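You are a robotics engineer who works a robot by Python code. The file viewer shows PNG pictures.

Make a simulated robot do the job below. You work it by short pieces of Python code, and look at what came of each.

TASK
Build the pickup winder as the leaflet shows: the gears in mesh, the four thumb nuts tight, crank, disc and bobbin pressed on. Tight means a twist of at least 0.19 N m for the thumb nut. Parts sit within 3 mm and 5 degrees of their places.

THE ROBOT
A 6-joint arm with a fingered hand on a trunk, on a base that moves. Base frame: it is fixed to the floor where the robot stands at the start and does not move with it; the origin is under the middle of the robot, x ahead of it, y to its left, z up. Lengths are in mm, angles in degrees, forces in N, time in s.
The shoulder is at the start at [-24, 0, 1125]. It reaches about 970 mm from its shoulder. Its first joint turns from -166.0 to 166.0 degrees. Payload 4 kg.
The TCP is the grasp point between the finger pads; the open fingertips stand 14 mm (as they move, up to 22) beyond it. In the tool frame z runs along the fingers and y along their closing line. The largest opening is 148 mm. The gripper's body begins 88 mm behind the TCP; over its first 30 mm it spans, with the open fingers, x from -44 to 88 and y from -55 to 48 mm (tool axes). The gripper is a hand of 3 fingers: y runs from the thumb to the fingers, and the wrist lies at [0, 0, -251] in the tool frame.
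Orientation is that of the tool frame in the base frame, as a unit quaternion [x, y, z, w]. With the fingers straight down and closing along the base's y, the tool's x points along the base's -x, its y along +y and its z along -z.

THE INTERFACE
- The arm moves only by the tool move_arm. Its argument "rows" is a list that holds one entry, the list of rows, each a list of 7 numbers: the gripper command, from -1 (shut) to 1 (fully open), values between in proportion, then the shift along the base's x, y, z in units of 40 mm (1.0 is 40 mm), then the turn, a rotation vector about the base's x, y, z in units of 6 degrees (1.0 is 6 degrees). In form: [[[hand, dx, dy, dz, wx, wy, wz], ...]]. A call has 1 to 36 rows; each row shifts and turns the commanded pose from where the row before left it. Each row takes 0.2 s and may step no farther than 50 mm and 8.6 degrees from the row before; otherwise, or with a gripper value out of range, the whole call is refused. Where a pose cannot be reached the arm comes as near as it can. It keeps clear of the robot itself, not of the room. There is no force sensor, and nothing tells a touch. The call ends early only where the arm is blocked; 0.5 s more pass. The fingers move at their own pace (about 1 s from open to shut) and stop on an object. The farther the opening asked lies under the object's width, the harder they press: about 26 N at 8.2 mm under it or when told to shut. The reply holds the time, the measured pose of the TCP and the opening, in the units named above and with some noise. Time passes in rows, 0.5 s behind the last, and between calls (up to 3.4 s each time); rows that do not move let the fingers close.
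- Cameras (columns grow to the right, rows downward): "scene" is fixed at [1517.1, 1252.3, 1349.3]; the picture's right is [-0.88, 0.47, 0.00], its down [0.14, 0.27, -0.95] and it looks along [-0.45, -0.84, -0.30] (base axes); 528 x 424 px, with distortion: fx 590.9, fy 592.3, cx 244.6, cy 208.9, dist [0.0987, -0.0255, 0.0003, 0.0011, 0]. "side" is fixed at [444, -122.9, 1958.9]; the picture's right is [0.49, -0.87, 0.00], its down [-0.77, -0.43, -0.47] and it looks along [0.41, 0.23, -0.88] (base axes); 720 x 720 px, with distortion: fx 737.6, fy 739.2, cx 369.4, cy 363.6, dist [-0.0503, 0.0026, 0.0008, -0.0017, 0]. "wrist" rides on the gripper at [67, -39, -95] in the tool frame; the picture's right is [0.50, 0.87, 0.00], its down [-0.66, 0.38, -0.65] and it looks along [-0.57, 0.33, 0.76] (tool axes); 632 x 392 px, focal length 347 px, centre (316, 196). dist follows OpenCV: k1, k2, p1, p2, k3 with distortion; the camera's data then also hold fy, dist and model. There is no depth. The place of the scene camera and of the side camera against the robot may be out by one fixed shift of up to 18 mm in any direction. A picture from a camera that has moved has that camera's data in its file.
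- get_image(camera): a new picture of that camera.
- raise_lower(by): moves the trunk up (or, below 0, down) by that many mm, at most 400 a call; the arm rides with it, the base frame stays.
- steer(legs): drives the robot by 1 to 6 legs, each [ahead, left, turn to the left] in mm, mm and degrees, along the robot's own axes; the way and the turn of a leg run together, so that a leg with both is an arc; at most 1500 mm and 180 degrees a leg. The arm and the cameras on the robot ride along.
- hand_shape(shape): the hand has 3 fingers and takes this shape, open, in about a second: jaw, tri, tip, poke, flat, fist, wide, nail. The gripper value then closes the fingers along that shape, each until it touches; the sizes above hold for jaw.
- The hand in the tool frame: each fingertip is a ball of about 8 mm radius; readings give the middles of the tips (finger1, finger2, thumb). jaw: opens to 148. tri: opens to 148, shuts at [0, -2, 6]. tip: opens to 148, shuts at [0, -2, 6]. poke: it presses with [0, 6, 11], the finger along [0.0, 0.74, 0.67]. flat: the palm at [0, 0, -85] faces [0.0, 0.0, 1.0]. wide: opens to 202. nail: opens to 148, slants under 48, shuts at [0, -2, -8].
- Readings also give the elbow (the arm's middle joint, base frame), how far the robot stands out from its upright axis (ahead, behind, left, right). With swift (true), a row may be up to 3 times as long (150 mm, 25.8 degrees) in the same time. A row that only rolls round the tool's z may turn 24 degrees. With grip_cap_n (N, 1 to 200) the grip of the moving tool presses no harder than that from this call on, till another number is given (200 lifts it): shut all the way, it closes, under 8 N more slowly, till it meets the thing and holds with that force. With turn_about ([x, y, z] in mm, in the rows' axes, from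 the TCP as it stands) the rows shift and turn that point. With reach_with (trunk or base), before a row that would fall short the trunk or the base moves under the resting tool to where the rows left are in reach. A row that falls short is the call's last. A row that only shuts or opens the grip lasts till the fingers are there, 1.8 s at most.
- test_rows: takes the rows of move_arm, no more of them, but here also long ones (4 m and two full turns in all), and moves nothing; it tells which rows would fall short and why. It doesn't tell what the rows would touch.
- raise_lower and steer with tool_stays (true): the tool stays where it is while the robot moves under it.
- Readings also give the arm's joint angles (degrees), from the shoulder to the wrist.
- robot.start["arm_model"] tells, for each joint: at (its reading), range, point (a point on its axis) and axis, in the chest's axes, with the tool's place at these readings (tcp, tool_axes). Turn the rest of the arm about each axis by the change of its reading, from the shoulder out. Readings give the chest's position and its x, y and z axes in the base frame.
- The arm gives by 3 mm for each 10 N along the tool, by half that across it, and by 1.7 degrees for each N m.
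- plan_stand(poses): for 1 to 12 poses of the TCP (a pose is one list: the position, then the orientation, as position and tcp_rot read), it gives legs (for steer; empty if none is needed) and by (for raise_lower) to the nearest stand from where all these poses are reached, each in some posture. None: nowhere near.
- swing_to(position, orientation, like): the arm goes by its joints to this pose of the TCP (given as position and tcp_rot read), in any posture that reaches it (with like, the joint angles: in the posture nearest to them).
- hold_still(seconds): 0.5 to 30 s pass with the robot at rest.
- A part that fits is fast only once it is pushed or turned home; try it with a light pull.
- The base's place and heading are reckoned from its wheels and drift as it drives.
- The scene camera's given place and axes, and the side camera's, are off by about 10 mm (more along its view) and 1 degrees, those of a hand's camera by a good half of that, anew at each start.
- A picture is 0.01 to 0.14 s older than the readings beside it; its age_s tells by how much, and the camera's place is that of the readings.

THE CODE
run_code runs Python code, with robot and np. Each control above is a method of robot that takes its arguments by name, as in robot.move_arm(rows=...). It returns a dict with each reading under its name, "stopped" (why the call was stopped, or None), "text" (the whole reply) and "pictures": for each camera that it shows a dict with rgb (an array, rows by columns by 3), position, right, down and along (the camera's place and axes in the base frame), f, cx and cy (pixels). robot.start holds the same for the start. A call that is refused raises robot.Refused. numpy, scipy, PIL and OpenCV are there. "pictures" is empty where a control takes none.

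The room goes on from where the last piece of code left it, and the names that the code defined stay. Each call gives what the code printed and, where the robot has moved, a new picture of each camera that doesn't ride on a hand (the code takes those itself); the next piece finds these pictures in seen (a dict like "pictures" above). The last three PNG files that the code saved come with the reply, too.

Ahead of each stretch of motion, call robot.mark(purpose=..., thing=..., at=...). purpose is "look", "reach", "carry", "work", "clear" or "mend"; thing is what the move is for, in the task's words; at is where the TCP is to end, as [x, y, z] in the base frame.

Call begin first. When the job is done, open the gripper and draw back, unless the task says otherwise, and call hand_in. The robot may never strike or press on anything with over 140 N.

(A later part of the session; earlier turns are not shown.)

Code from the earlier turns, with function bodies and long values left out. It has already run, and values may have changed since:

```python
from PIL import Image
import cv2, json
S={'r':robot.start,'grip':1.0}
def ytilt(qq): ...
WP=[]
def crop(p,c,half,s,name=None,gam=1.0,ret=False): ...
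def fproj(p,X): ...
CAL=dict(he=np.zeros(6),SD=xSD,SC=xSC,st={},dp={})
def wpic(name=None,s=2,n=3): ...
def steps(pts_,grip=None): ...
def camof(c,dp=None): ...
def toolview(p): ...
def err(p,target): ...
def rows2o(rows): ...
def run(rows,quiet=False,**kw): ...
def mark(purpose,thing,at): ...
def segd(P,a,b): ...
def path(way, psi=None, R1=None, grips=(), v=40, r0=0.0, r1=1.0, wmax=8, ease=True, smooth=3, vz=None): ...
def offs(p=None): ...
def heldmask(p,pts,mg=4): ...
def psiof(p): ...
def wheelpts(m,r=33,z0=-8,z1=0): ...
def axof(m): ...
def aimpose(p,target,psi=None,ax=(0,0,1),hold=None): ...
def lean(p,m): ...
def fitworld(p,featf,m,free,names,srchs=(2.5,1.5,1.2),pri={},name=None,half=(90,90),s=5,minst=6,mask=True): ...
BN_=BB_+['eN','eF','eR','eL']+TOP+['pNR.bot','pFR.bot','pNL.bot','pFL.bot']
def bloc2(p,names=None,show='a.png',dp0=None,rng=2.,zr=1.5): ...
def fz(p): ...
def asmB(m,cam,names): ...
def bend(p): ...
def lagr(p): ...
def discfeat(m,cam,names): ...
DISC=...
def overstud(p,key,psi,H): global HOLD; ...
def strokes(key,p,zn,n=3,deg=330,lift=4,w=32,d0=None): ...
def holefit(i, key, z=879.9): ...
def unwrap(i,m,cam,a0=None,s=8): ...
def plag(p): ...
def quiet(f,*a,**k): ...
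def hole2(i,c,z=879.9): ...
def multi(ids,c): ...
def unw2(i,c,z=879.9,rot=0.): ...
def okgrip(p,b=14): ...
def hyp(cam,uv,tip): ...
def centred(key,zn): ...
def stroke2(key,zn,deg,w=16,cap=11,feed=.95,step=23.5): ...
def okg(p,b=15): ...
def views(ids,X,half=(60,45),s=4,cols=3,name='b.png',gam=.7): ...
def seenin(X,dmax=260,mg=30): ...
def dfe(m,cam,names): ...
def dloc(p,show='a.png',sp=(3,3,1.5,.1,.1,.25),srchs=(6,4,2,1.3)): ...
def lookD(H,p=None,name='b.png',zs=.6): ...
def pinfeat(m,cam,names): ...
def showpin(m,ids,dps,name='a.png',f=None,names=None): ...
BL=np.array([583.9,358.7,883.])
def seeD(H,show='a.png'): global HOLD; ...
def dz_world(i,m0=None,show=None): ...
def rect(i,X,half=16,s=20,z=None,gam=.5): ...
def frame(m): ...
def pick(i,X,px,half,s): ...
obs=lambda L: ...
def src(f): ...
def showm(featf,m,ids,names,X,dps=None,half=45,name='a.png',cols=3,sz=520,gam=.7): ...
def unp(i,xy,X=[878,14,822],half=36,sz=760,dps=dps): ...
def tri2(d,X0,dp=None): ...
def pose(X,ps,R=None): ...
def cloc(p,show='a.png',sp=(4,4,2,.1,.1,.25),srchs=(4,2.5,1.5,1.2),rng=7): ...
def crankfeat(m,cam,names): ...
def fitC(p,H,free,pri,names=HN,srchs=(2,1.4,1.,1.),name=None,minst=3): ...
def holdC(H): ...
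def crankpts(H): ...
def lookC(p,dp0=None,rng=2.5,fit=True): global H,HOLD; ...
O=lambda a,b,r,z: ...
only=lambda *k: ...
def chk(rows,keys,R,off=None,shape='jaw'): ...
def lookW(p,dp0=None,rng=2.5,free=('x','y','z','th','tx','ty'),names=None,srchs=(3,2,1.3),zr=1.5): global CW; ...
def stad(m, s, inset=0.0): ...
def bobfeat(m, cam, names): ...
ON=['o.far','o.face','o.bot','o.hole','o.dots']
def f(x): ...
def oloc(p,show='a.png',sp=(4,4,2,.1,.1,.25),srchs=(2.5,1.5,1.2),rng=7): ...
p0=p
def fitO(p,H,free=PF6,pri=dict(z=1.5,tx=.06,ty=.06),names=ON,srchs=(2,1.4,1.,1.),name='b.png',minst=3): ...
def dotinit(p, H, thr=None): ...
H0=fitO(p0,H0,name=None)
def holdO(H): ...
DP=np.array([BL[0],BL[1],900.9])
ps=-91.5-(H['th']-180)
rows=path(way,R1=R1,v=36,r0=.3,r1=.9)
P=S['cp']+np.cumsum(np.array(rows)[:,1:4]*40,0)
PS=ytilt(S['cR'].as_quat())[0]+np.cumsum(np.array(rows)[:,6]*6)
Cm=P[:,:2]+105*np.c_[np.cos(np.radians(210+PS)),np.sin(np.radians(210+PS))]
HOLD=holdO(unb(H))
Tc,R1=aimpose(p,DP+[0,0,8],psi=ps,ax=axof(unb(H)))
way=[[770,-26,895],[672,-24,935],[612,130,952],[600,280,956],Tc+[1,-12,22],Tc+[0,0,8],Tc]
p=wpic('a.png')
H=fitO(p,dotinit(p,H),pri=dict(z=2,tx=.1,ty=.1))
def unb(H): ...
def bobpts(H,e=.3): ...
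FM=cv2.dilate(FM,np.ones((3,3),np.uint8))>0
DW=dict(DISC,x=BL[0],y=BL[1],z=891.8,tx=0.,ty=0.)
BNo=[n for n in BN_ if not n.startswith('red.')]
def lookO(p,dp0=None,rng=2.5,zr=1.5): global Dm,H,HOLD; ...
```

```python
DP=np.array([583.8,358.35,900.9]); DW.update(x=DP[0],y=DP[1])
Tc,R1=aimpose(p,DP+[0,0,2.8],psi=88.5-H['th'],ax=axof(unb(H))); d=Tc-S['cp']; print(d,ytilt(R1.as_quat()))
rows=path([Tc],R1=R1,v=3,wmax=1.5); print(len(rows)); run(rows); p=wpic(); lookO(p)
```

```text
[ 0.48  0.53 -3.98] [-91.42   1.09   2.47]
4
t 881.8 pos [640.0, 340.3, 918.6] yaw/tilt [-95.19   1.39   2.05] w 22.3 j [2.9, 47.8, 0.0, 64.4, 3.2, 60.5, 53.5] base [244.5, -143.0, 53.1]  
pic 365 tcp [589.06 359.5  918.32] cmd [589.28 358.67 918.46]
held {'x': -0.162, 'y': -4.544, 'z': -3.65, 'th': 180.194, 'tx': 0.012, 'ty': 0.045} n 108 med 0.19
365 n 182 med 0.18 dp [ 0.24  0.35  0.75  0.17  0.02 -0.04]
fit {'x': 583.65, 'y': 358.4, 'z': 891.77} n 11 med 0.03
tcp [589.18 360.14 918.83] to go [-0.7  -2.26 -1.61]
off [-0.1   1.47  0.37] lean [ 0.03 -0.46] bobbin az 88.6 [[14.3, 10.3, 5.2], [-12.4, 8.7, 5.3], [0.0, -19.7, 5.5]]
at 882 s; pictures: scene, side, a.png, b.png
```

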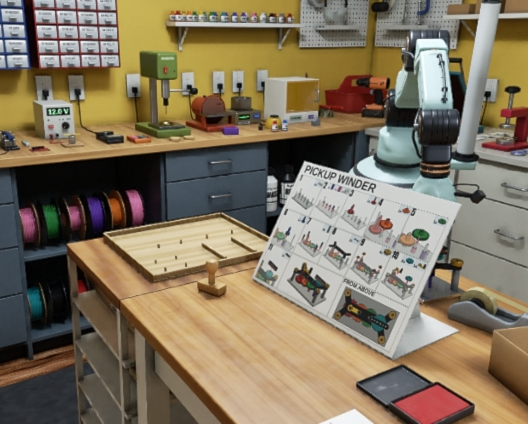

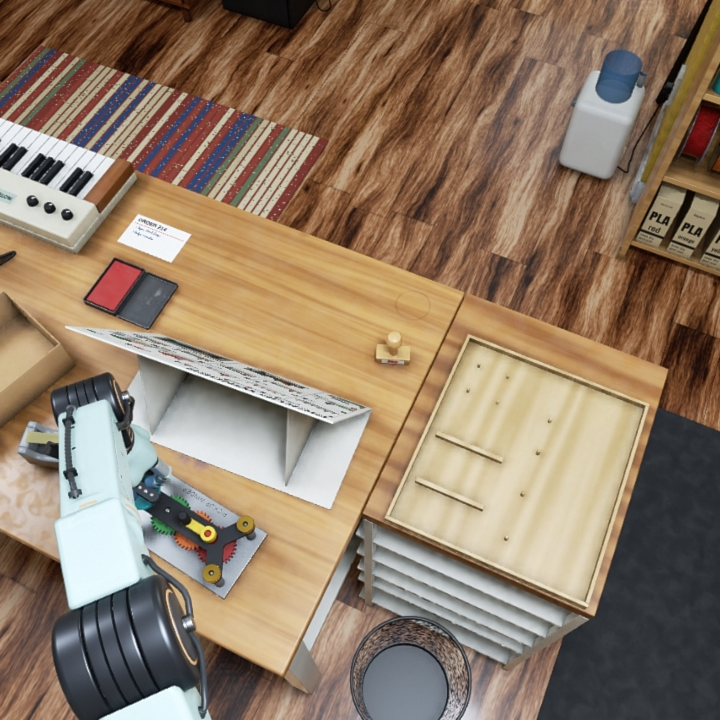

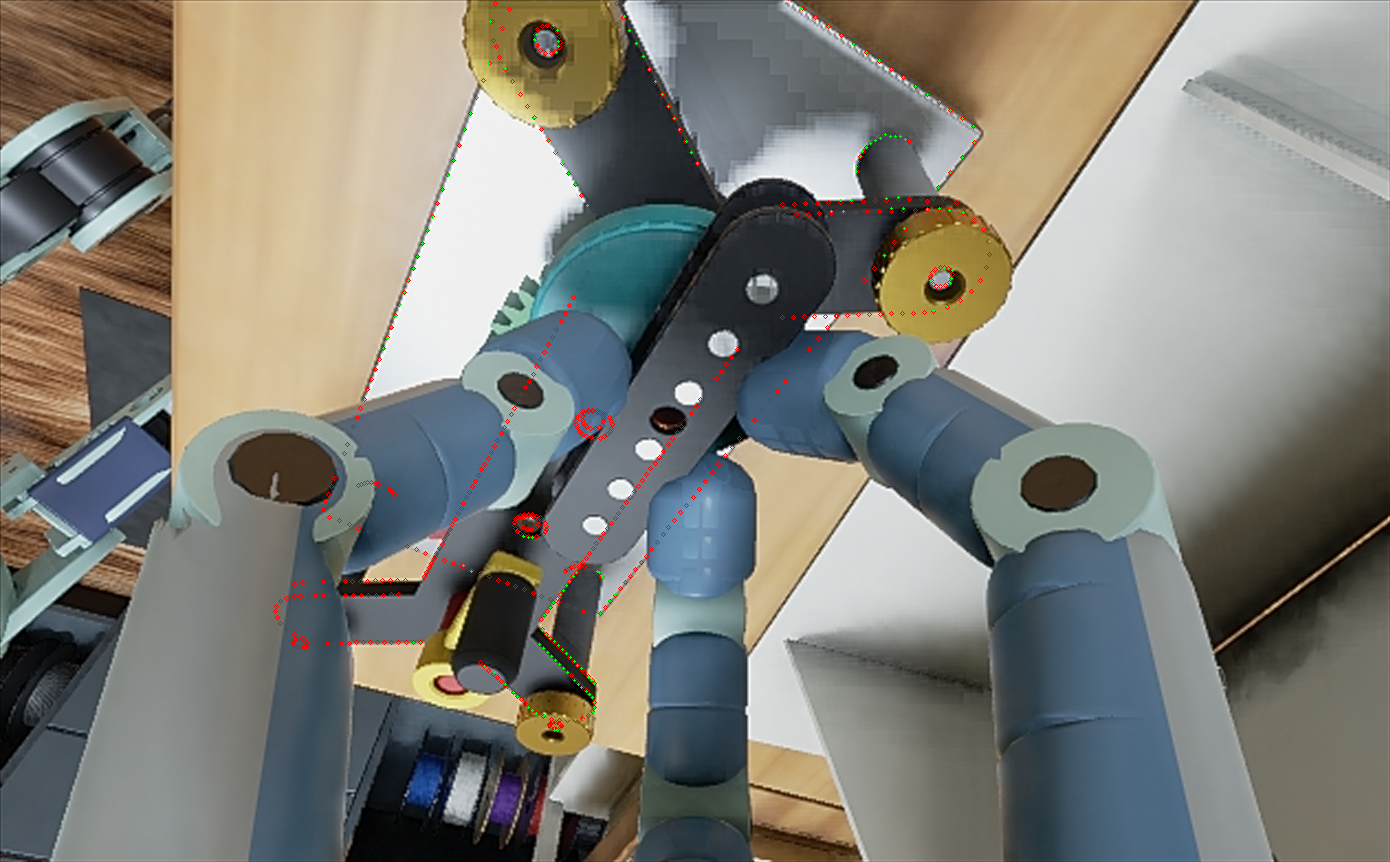

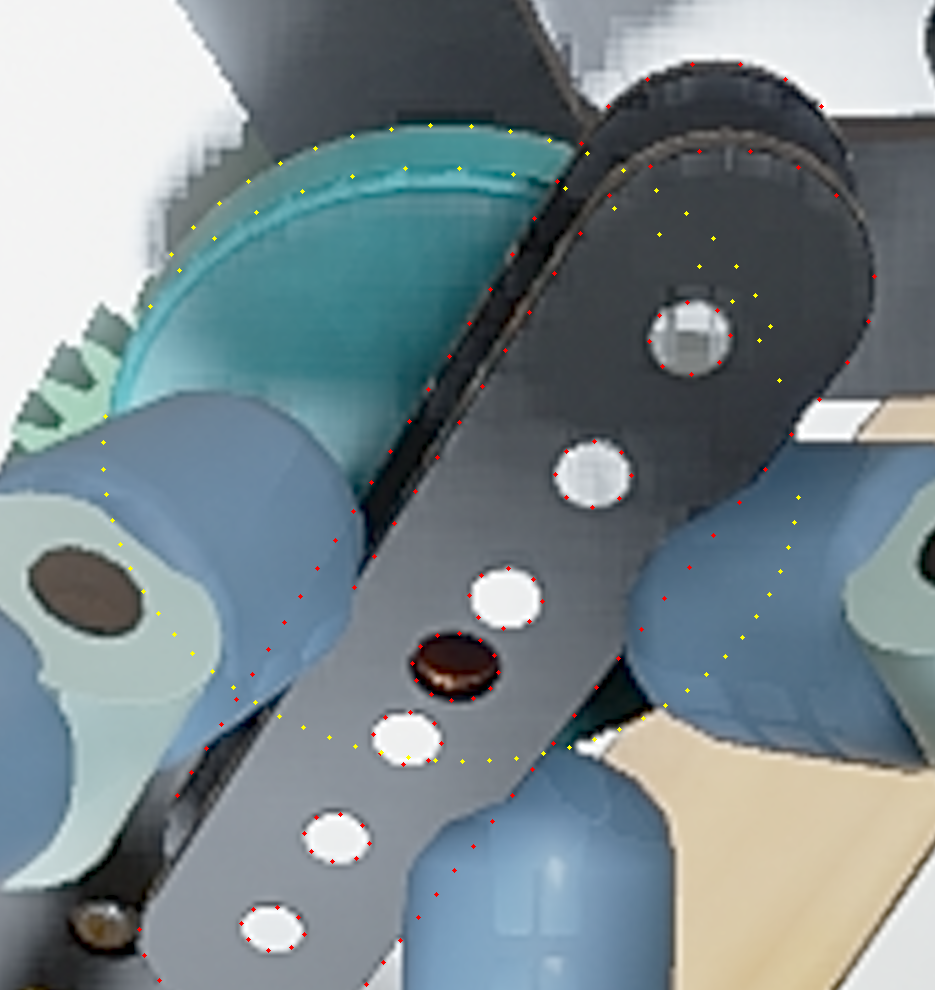

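```python
run(steps([S['cp']+[-.6,-1.7,-.2]])); p=wpic(); lookO(p)
```

```text
t 882.5 pos [640.1, 337.9, 919.9] yaw/tilt [-95.19   1.39   2.05] w 21.9 j [3.1, 47.3, 0.0, 65.0, 3.3, 60.3, 53.4] base [244.5, -143.0, 53.1]  
pic 366 tcp [589.52 357.34 919.96] cmd [588.68 356.97 918.26]
held {'x': -0.098, 'y': -4.548, 'z': -3.767, 'th': 180.203, 'tx': 0.013, 'ty': 0.042} n 107 med 0.20
366 n 185 med 0.18 dp [-0.04 -0.26  0.68  0.24  0.09 -0.01]
fit {'x': 583.92, 'y': 358.17, 'z': 891.78} n 13 med 0.10
tcp [589.31 357.47 920.28] to go [-0.78  0.42 -2.95]
off [0.63 0.5  2.03] lean [ 0.23 -0.61] bobbin az 88.6 [[14.3, 10.3, 5.2], [-13.9, 9.3, 4.9], [0.0, -19.7, 5.5]]
at 882 s; pictures: scene, side, a.png, b.png
```

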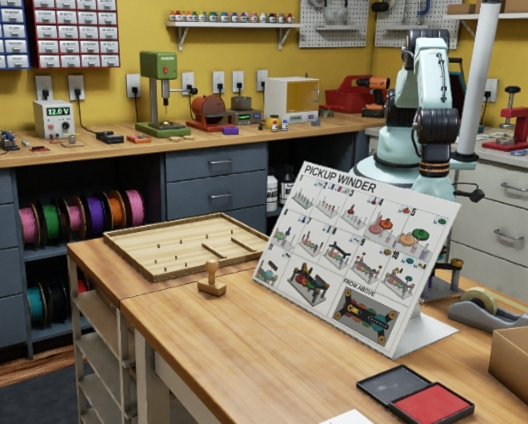

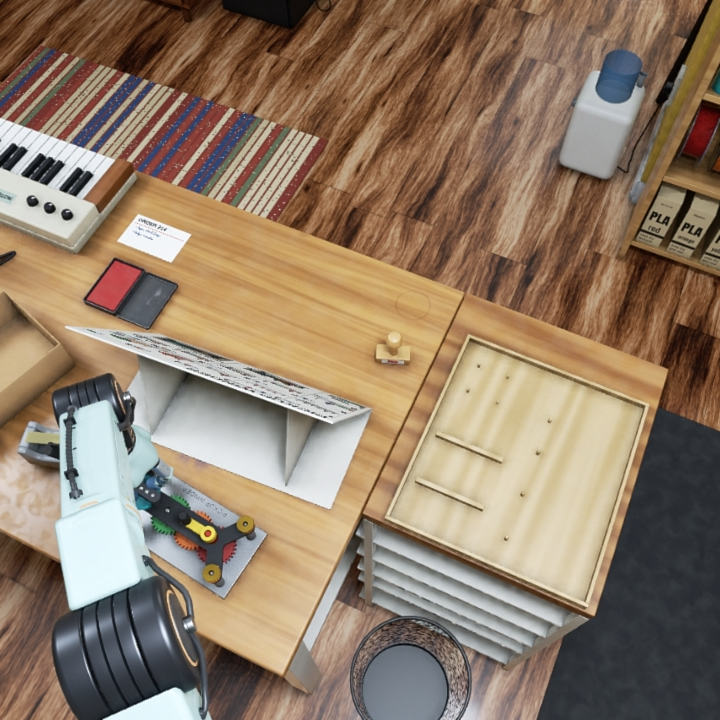

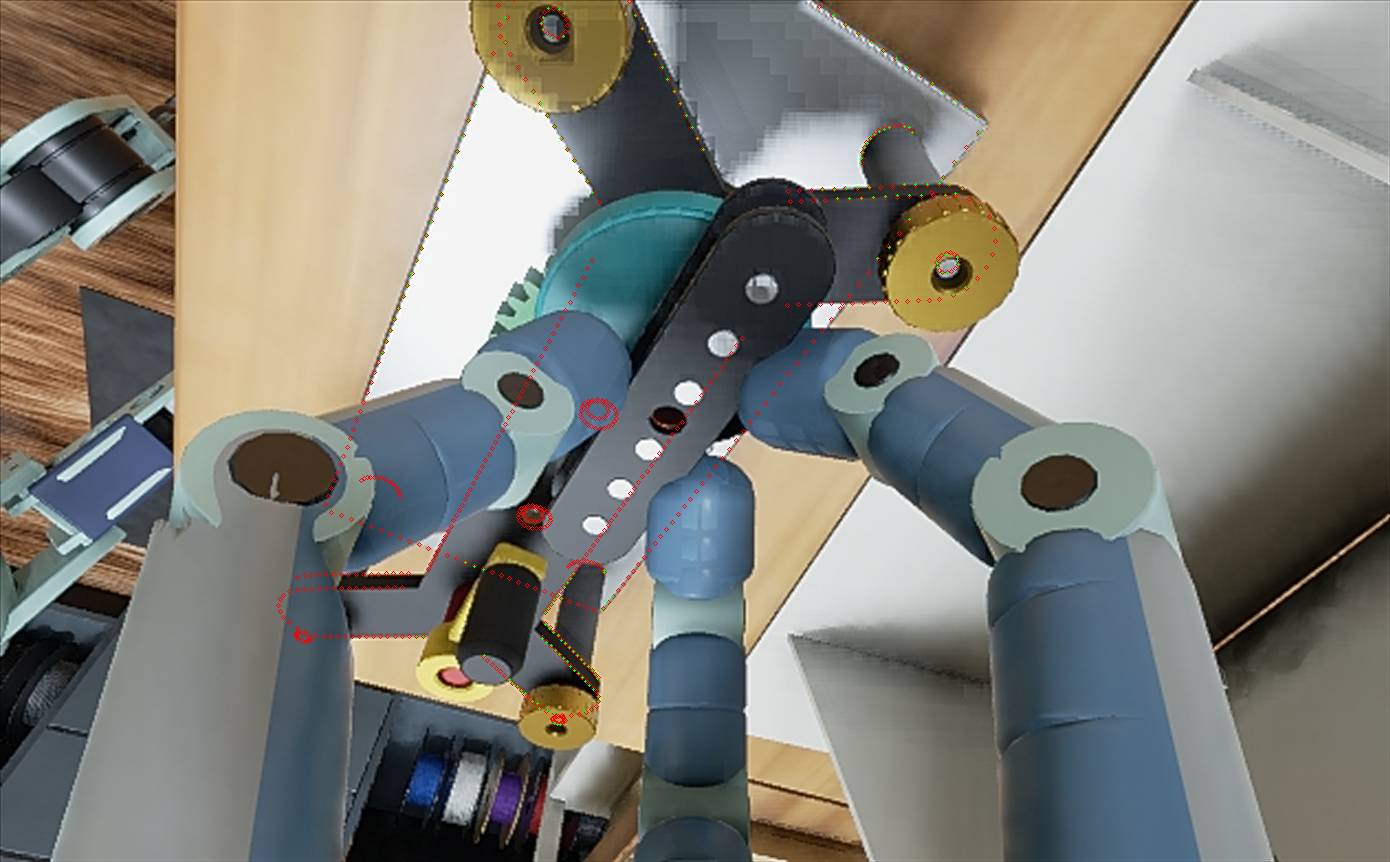

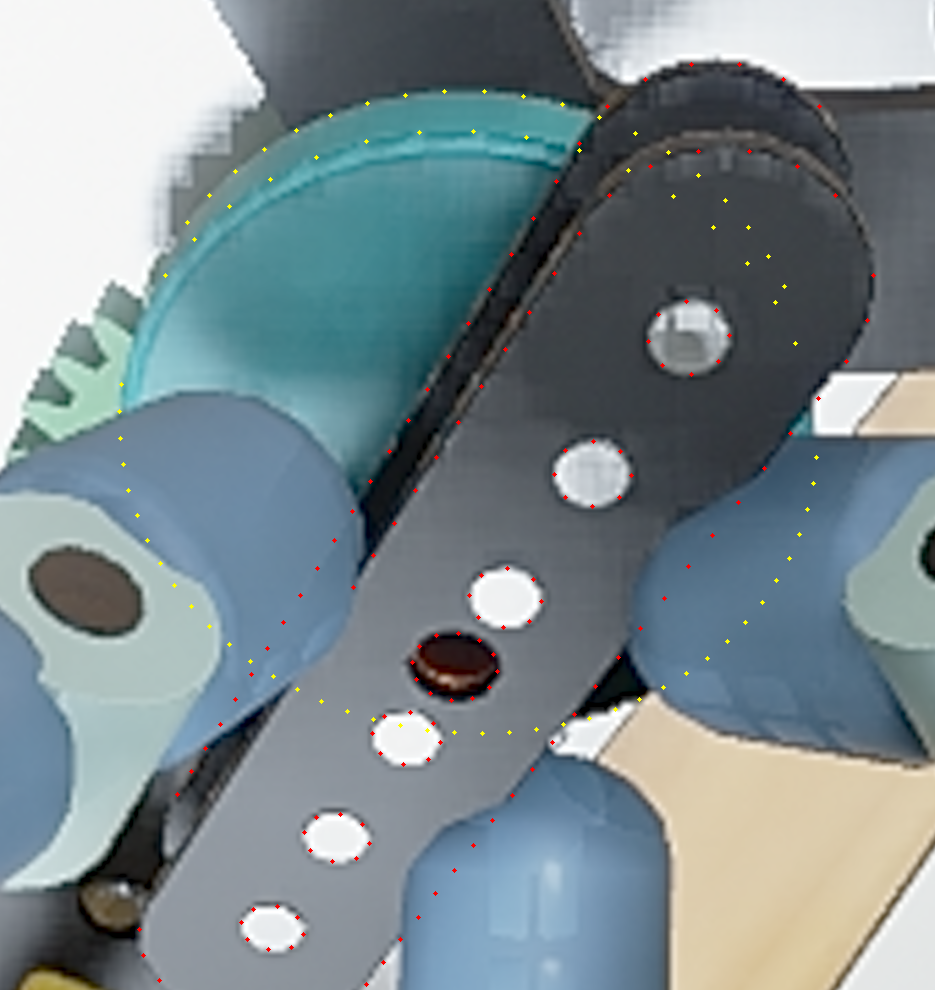

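```python
c=S['cp']+[-.55,.1,0]
run(steps([c-[0,0,d] for d in (1.,2.,3.,4.,5.,6.)])); p=wpic(); lookO(p)
```

```text
t 884.2 pos [639.1, 338.1, 913.9] yaw/tilt [-95.19   1.39   2.05] w 21.9 j [3.0, 47.7, 0.0, 65.5, 3.3, 59.5, 53.4] base [244.5, -143.0, 53.1]  
pic 367 tcp [587.92 357.12 913.36] cmd [588.13 357.07 912.26]
held {'x': -0.32, 'y': -4.451, 'z': -3.829, 'th': 180.58, 'tx': 0.021, 'ty': 0.027} n 109 med 0.20
367 n 191 med 0.18 dp [-0.32  0.18  0.5   0.13 -0.07  0.07]
fit {'x': 583.44, 'y': 358.66, 'z': 891.77} n 13 med 0.04
tcp [587.79 357.56 913.72] to go [0.82 0.25 3.68]
off [-0.33  0.5   1.47] lean [ 1.04 -0.02] bobbin az 89.0 [[14.3, 10.3, 5.2], [-13.9, 9.3, 4.9], [0.0, -19.7, 5.5]]
at 884 s; pictures: scene, side, a.png, b.png
```

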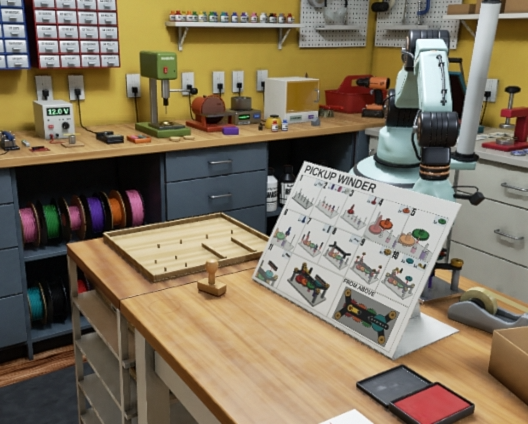

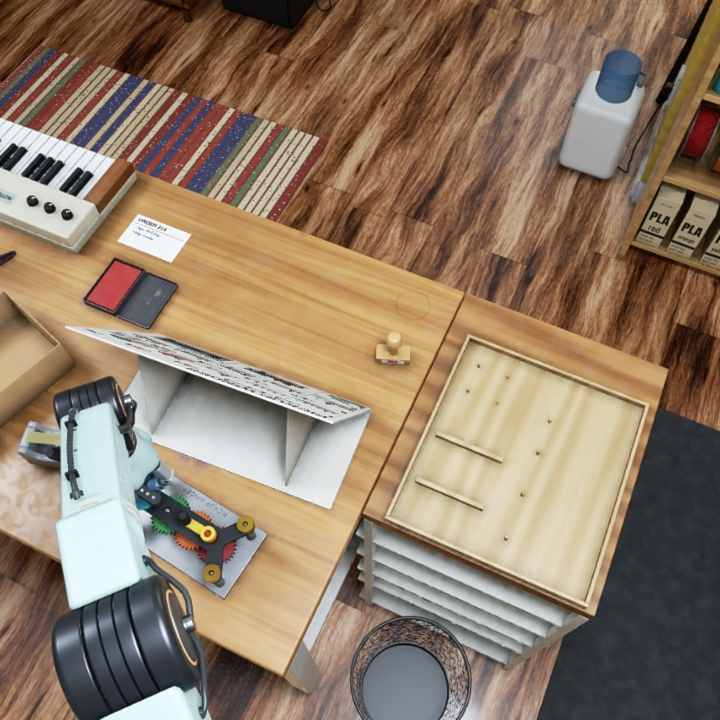

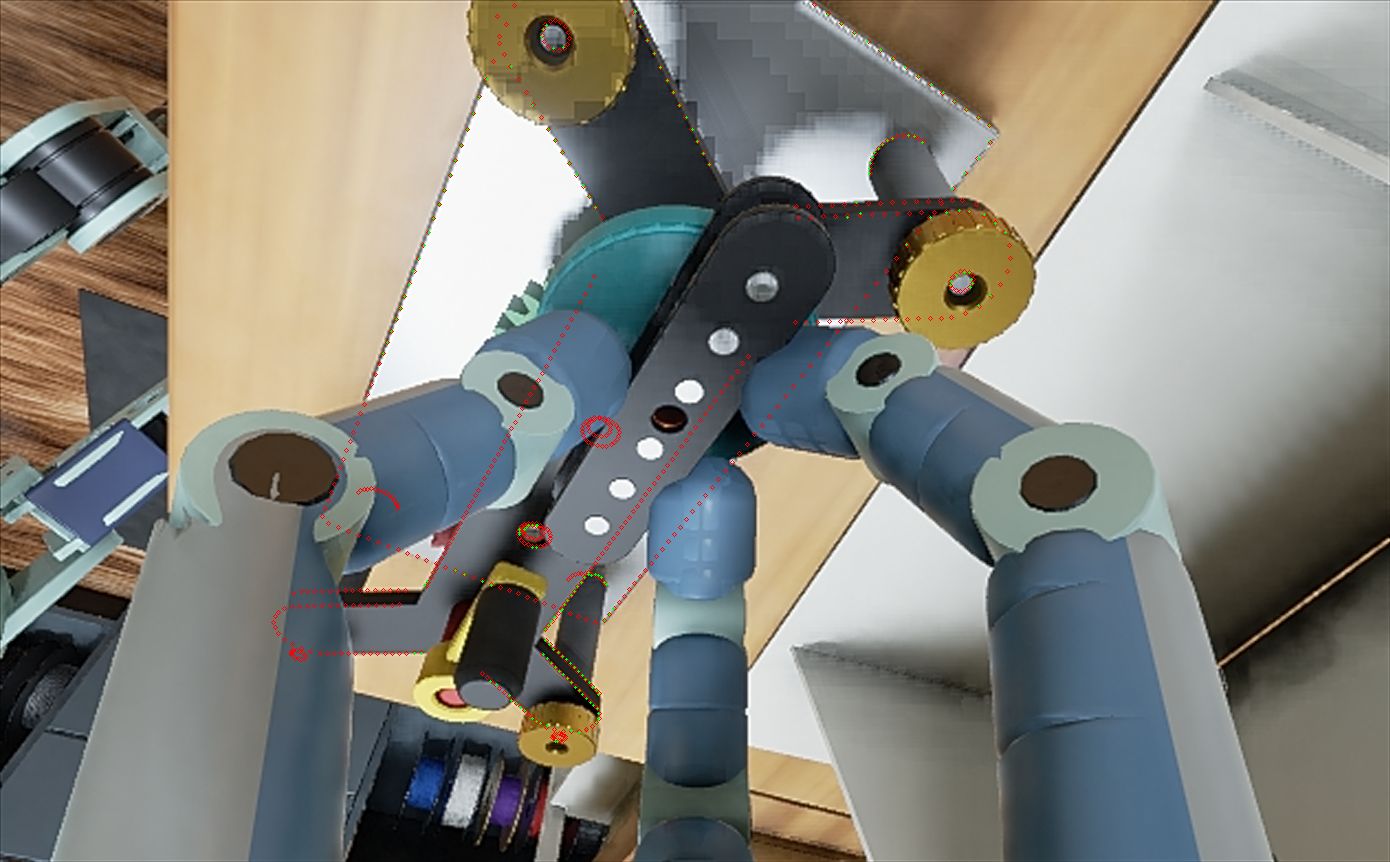

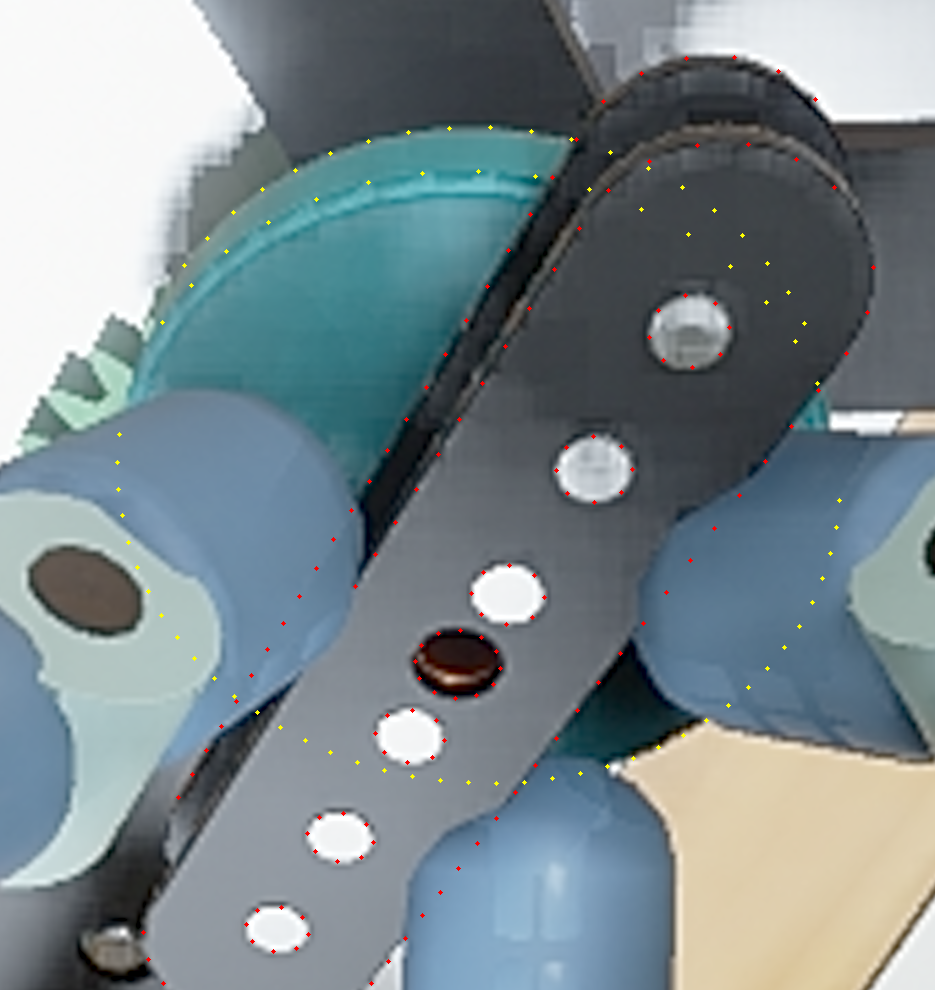

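```python
mark('work','bobbin',[588,357.6,908.5])
c=S['cp']+[.3,0,0]
run(steps([c-[0,0,d] for d in (1.4,2.8,4.2,5.6,7.,8.4,9.5)])); p=wpic(); lookO(p)
```

```text
t 886.1 pos [638.8, 338.7, 905.8] yaw/tilt [-95.19   1.47   1.96] w 22.8 j [3.0, 48.6, 0.0, 65.1, 3.4, 59.1, 53.3] base [244.5, -143.0, 53.1]  
pic 368 tcp [588.43 357.68 905.73] cmd [588.43 357.07 902.76]
held {'x': -0.211, 'y': -4.174, 'z': -3.039, 'th': 181.211, 'tx': -0.017, 'ty': 0.044} n 57 med 0.13
368 n 206 med 0.19 dp [ 0.23 -0.03  0.83  0.14  0.06  0.02]
fit {'x': 583.74, 'y': 358.9, 'z': 891.75} n 12 med 0.04
tcp [588.57 357.9  906.35] to go [-0.46 -0.44 10.26]
off [0.15 0.83 3.59] lean [ 0.13 -2.2 ] bobbin az 89.7 [[11.3, 9.7, 3.7], [-11.1, 10.0, 3.1], [0.0, -19.7, 5.5]]
at 886 s; pictures: scene, side, a.png, b.png
```

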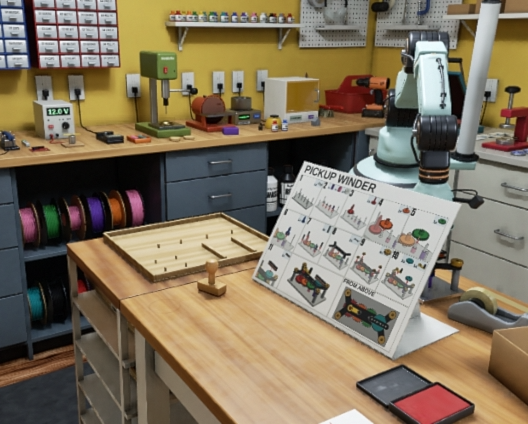

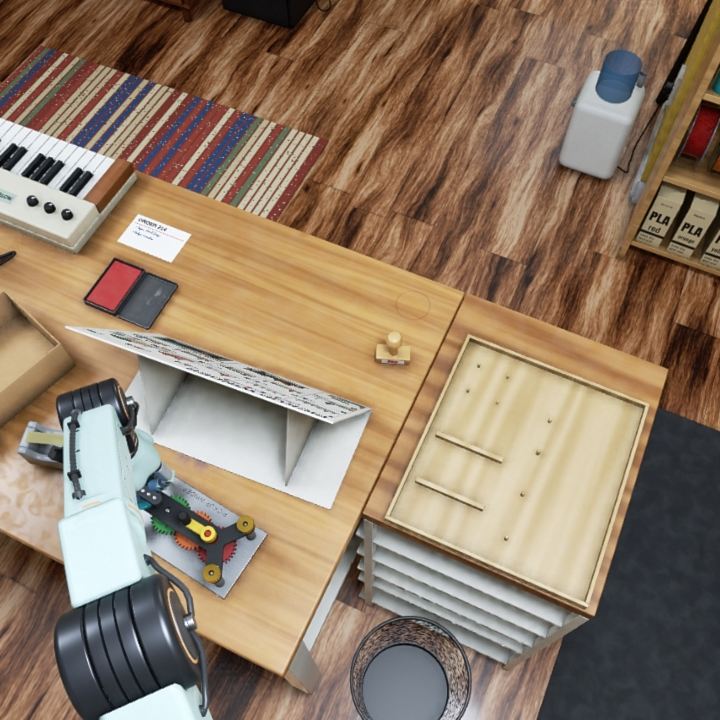

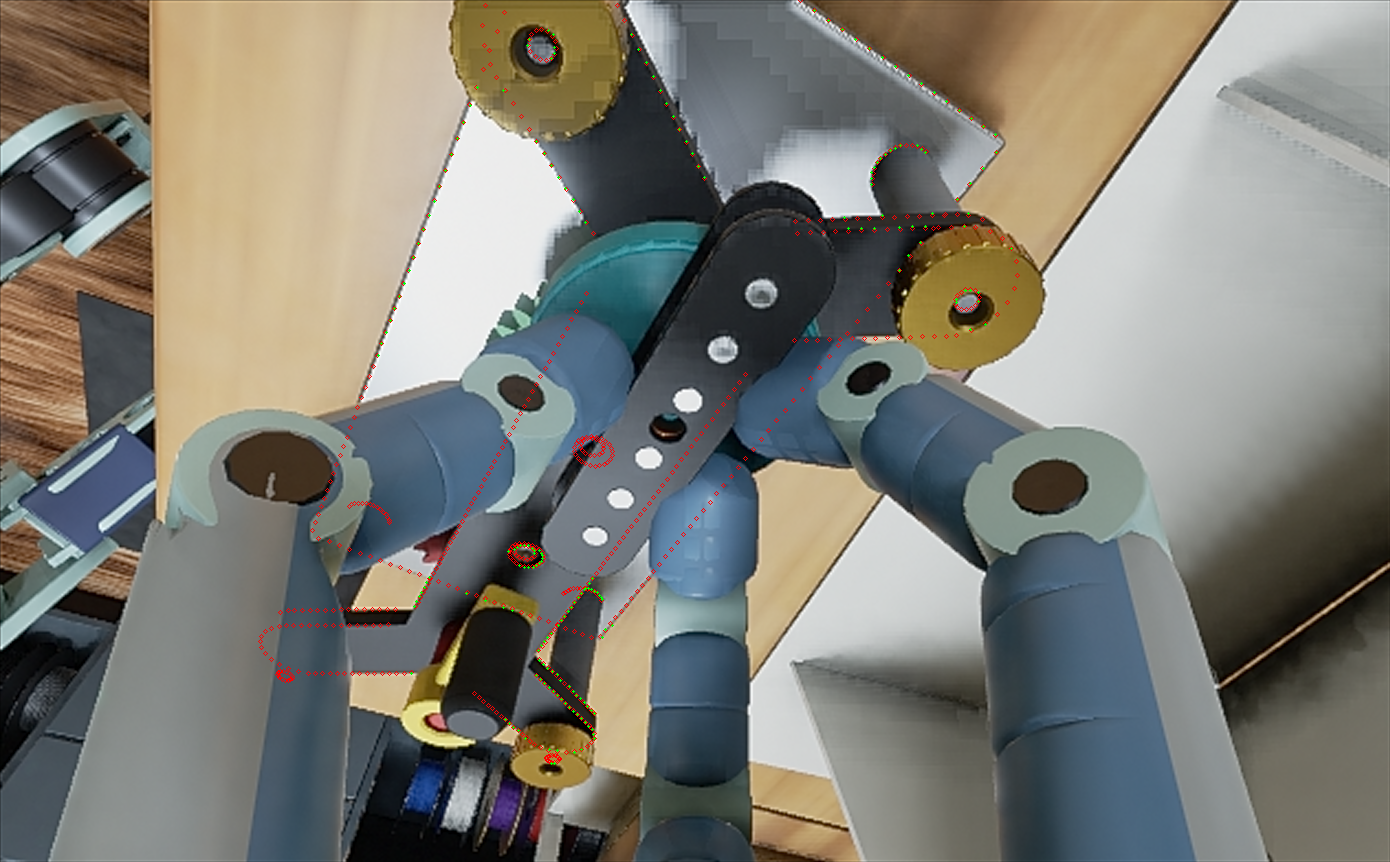

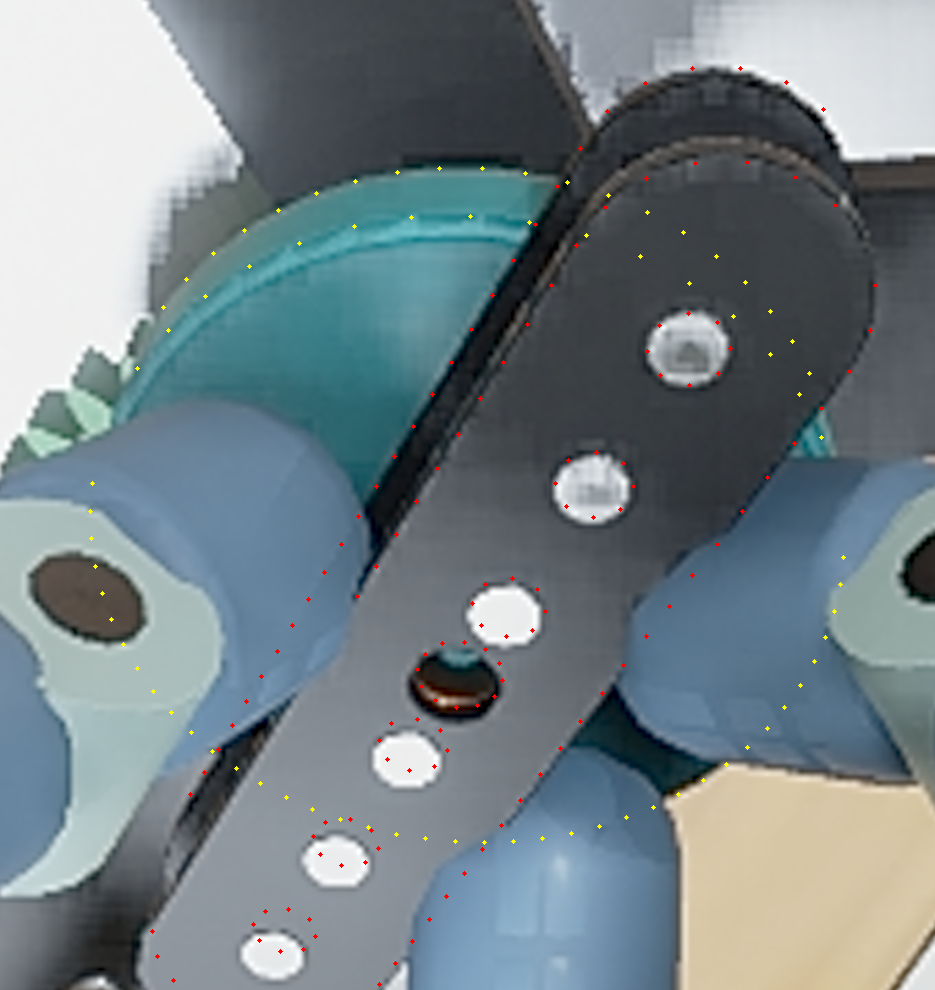

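```python
H=fitO(p,dotinit(p,dict(H,z=-.8,tx=.02,ty=.04)),pri=dict(z=3,tx=.1,ty=.1),srchs=(3,2,1.4,1.)); lookO(p,dp0=CAL['dp'][p['id']],rng=.5,zr=.5)
```

```text
dots [ -0.89  -4.86 181.04] 2.5
held {'x': -0.43, 'y': -4.645, 'z': -1.227, 'th': 180.876, 'tx': 0.025, 'ty': 0.049} n 109 med 0.18
held {'x': -0.426, 'y': -4.643, 'z': -1.232, 'th': 180.875, 'tx': 0.025, 'ty': 0.049} n 109 med 0.18
368 n 200 med 0.18 dp [0.06 0.11 0.74 0.09 0.03 0.06]
fit {'x': 583.67, 'y': 358.98, 'z': 891.75} n 12 med 0.04
tcp [588.5  357.98 906.34] to go [-0.05 -0.14  8.45]
off [0.07 0.91 3.58] lean [-0.12  0.27] bobbin az 89.4 [[11.3, 9.7, 3.7], [-11.1, 10.0, 3.1], [0.0, -19.7, 5.5]]
at 886 s; pictures: a.png, b.png
```

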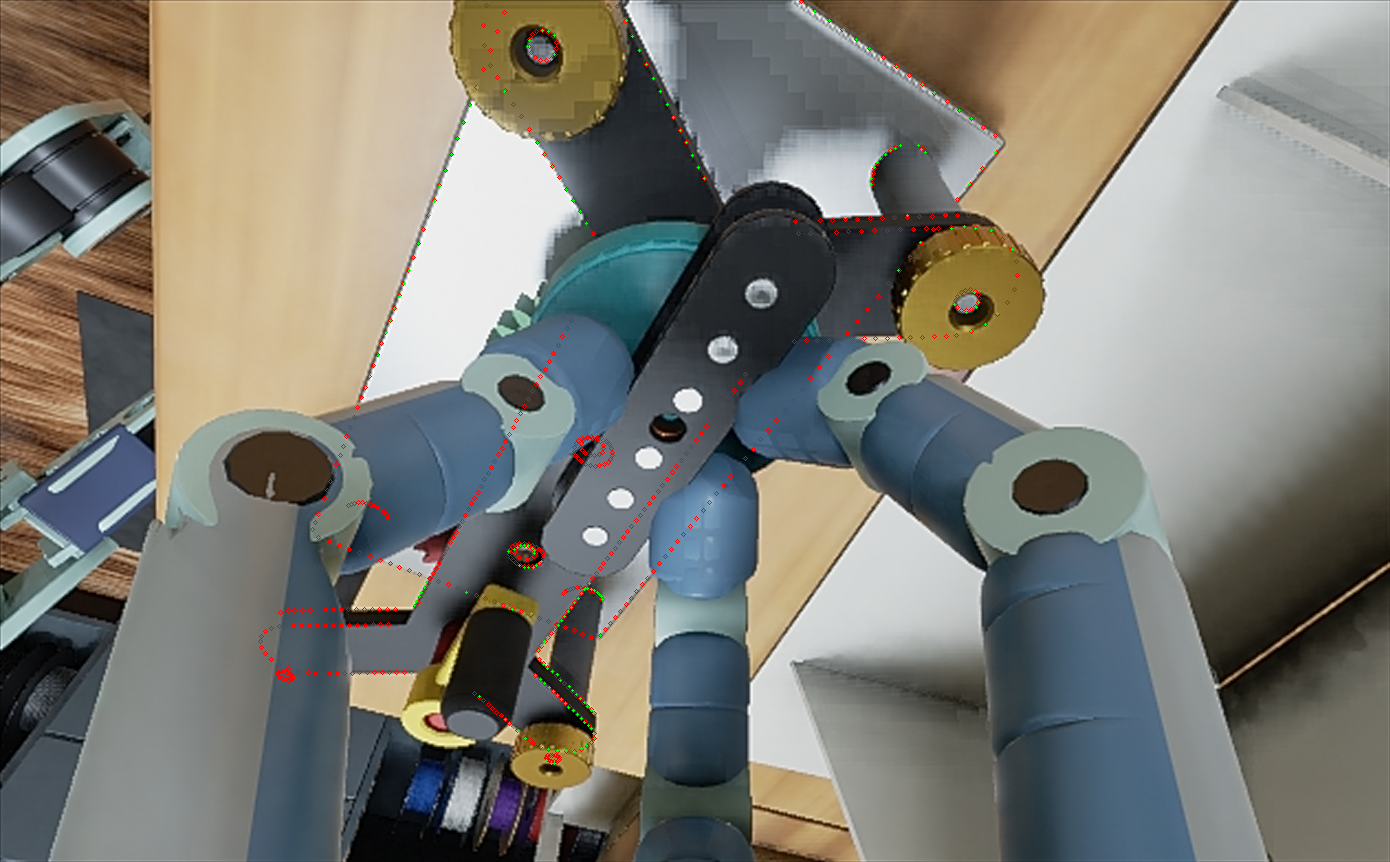

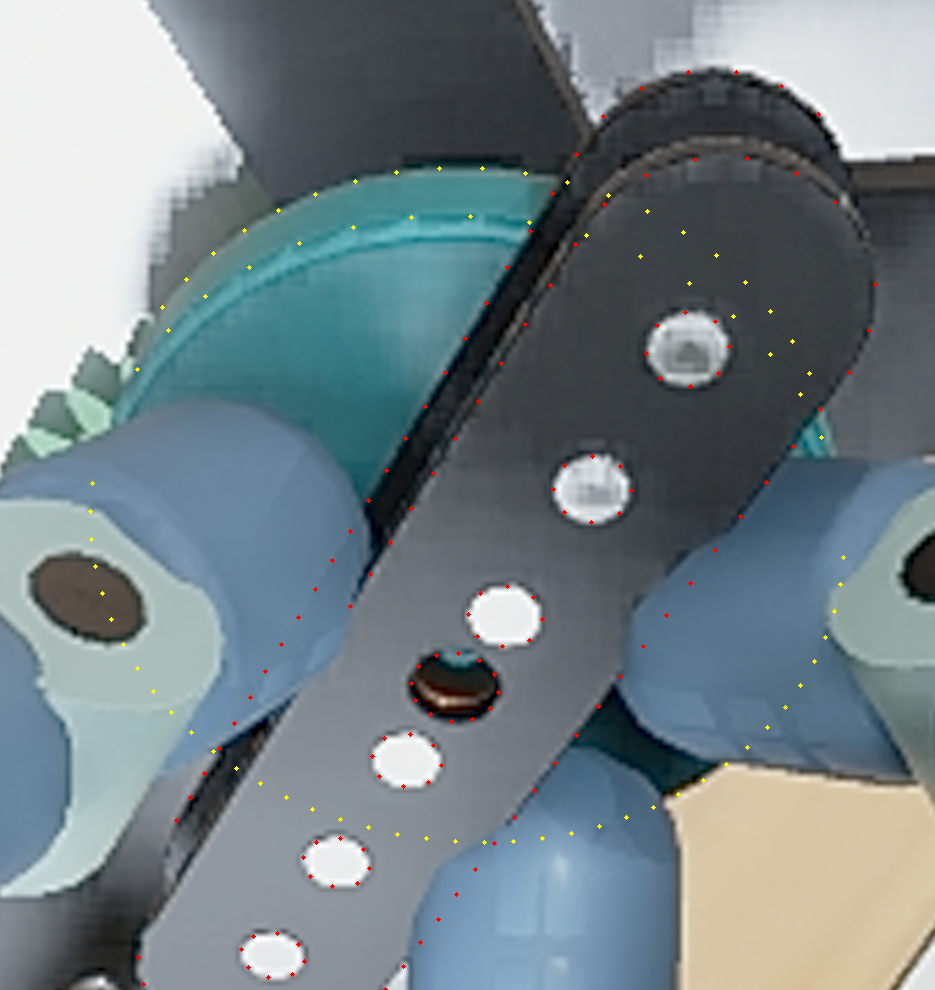

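```python
pseat=p; Hseat=dict(H); c=S['cp'].copy()
run(steps([c+[0,0,d] for d in (2.,4.,5.8)])); p=wpic()
H=fitO(p,dotinit(p,dict(H,z=-2.)),pri=dict(z=3,tx=.1,ty=.1),srchs=(3,2,1.4,1.),name=None); lookO(p)
for z0 in (891.8,894.5): fitworld(p,discfeat,dict(DW,x=583.7,y=358.8,z=z0),['x','y','z'],['d.far','d.band'],pri=dict(x=.1,y=.1,z=5),srchs=(5,3,1.5),minst=4)
Image.fromarray(np.hstack([crop(q_,(306,150),(85,90),4.5,gam=.6,ret=True)[0] for q_ in (pseat,p)])).save('c.png')
```

```text
t 887.2 pos [639.8, 338.1, 907.8] yaw/tilt [-95.03   1.3    1.97] w 22.5 j [3.0, 48.2, 0.0, 65.2, 3.3, 59.3, 53.4] base [244.5, -143.0, 53.1]  
pic 369 tcp [588.91 357.57 908.59] cmd [588.43 357.07 908.56]
dots [ -0.58  -4.69 180.79] 2.5
held {'x': -0.507, 'y': -4.749, 'z': -1.907, 'th': 180.713, 'tx': 0.023, 'ty': 0.045} n 109 med 0.17
held {'x': -0.507, 'y': -4.749, 'z': -1.907, 'th': 180.713, 'tx': 0.023, 'ty': 0.045} n 109 med 0.17
369 n 196 med 0.17 dp [-0.14  0.23  0.83  0.16  0.01  0.05]
fit {'x': 584.1, 'y': 358.42, 'z': 891.8} n 11 med 0.11
tcp [588.79 358.09 909.21] to go [-0.19 -0.39  6.25]
off [0.36 1.02 0.66] lean [-0.01  0.12] bobbin az 89.2 [[13.3, 9.5, 3.7], [-11.5, 10.5, 5.8], [0.0, -19.7, 5.5]]
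fit {'x': 583.78, 'y': 358.86, 'z': 893.38} n 12 med 0.19
fit {'x': 583.78, 'y': 358.86, 'z': 893.39} n 12 med 0.19
at 887 s; pictures: scene, side, a.png, b.png, c.png
```

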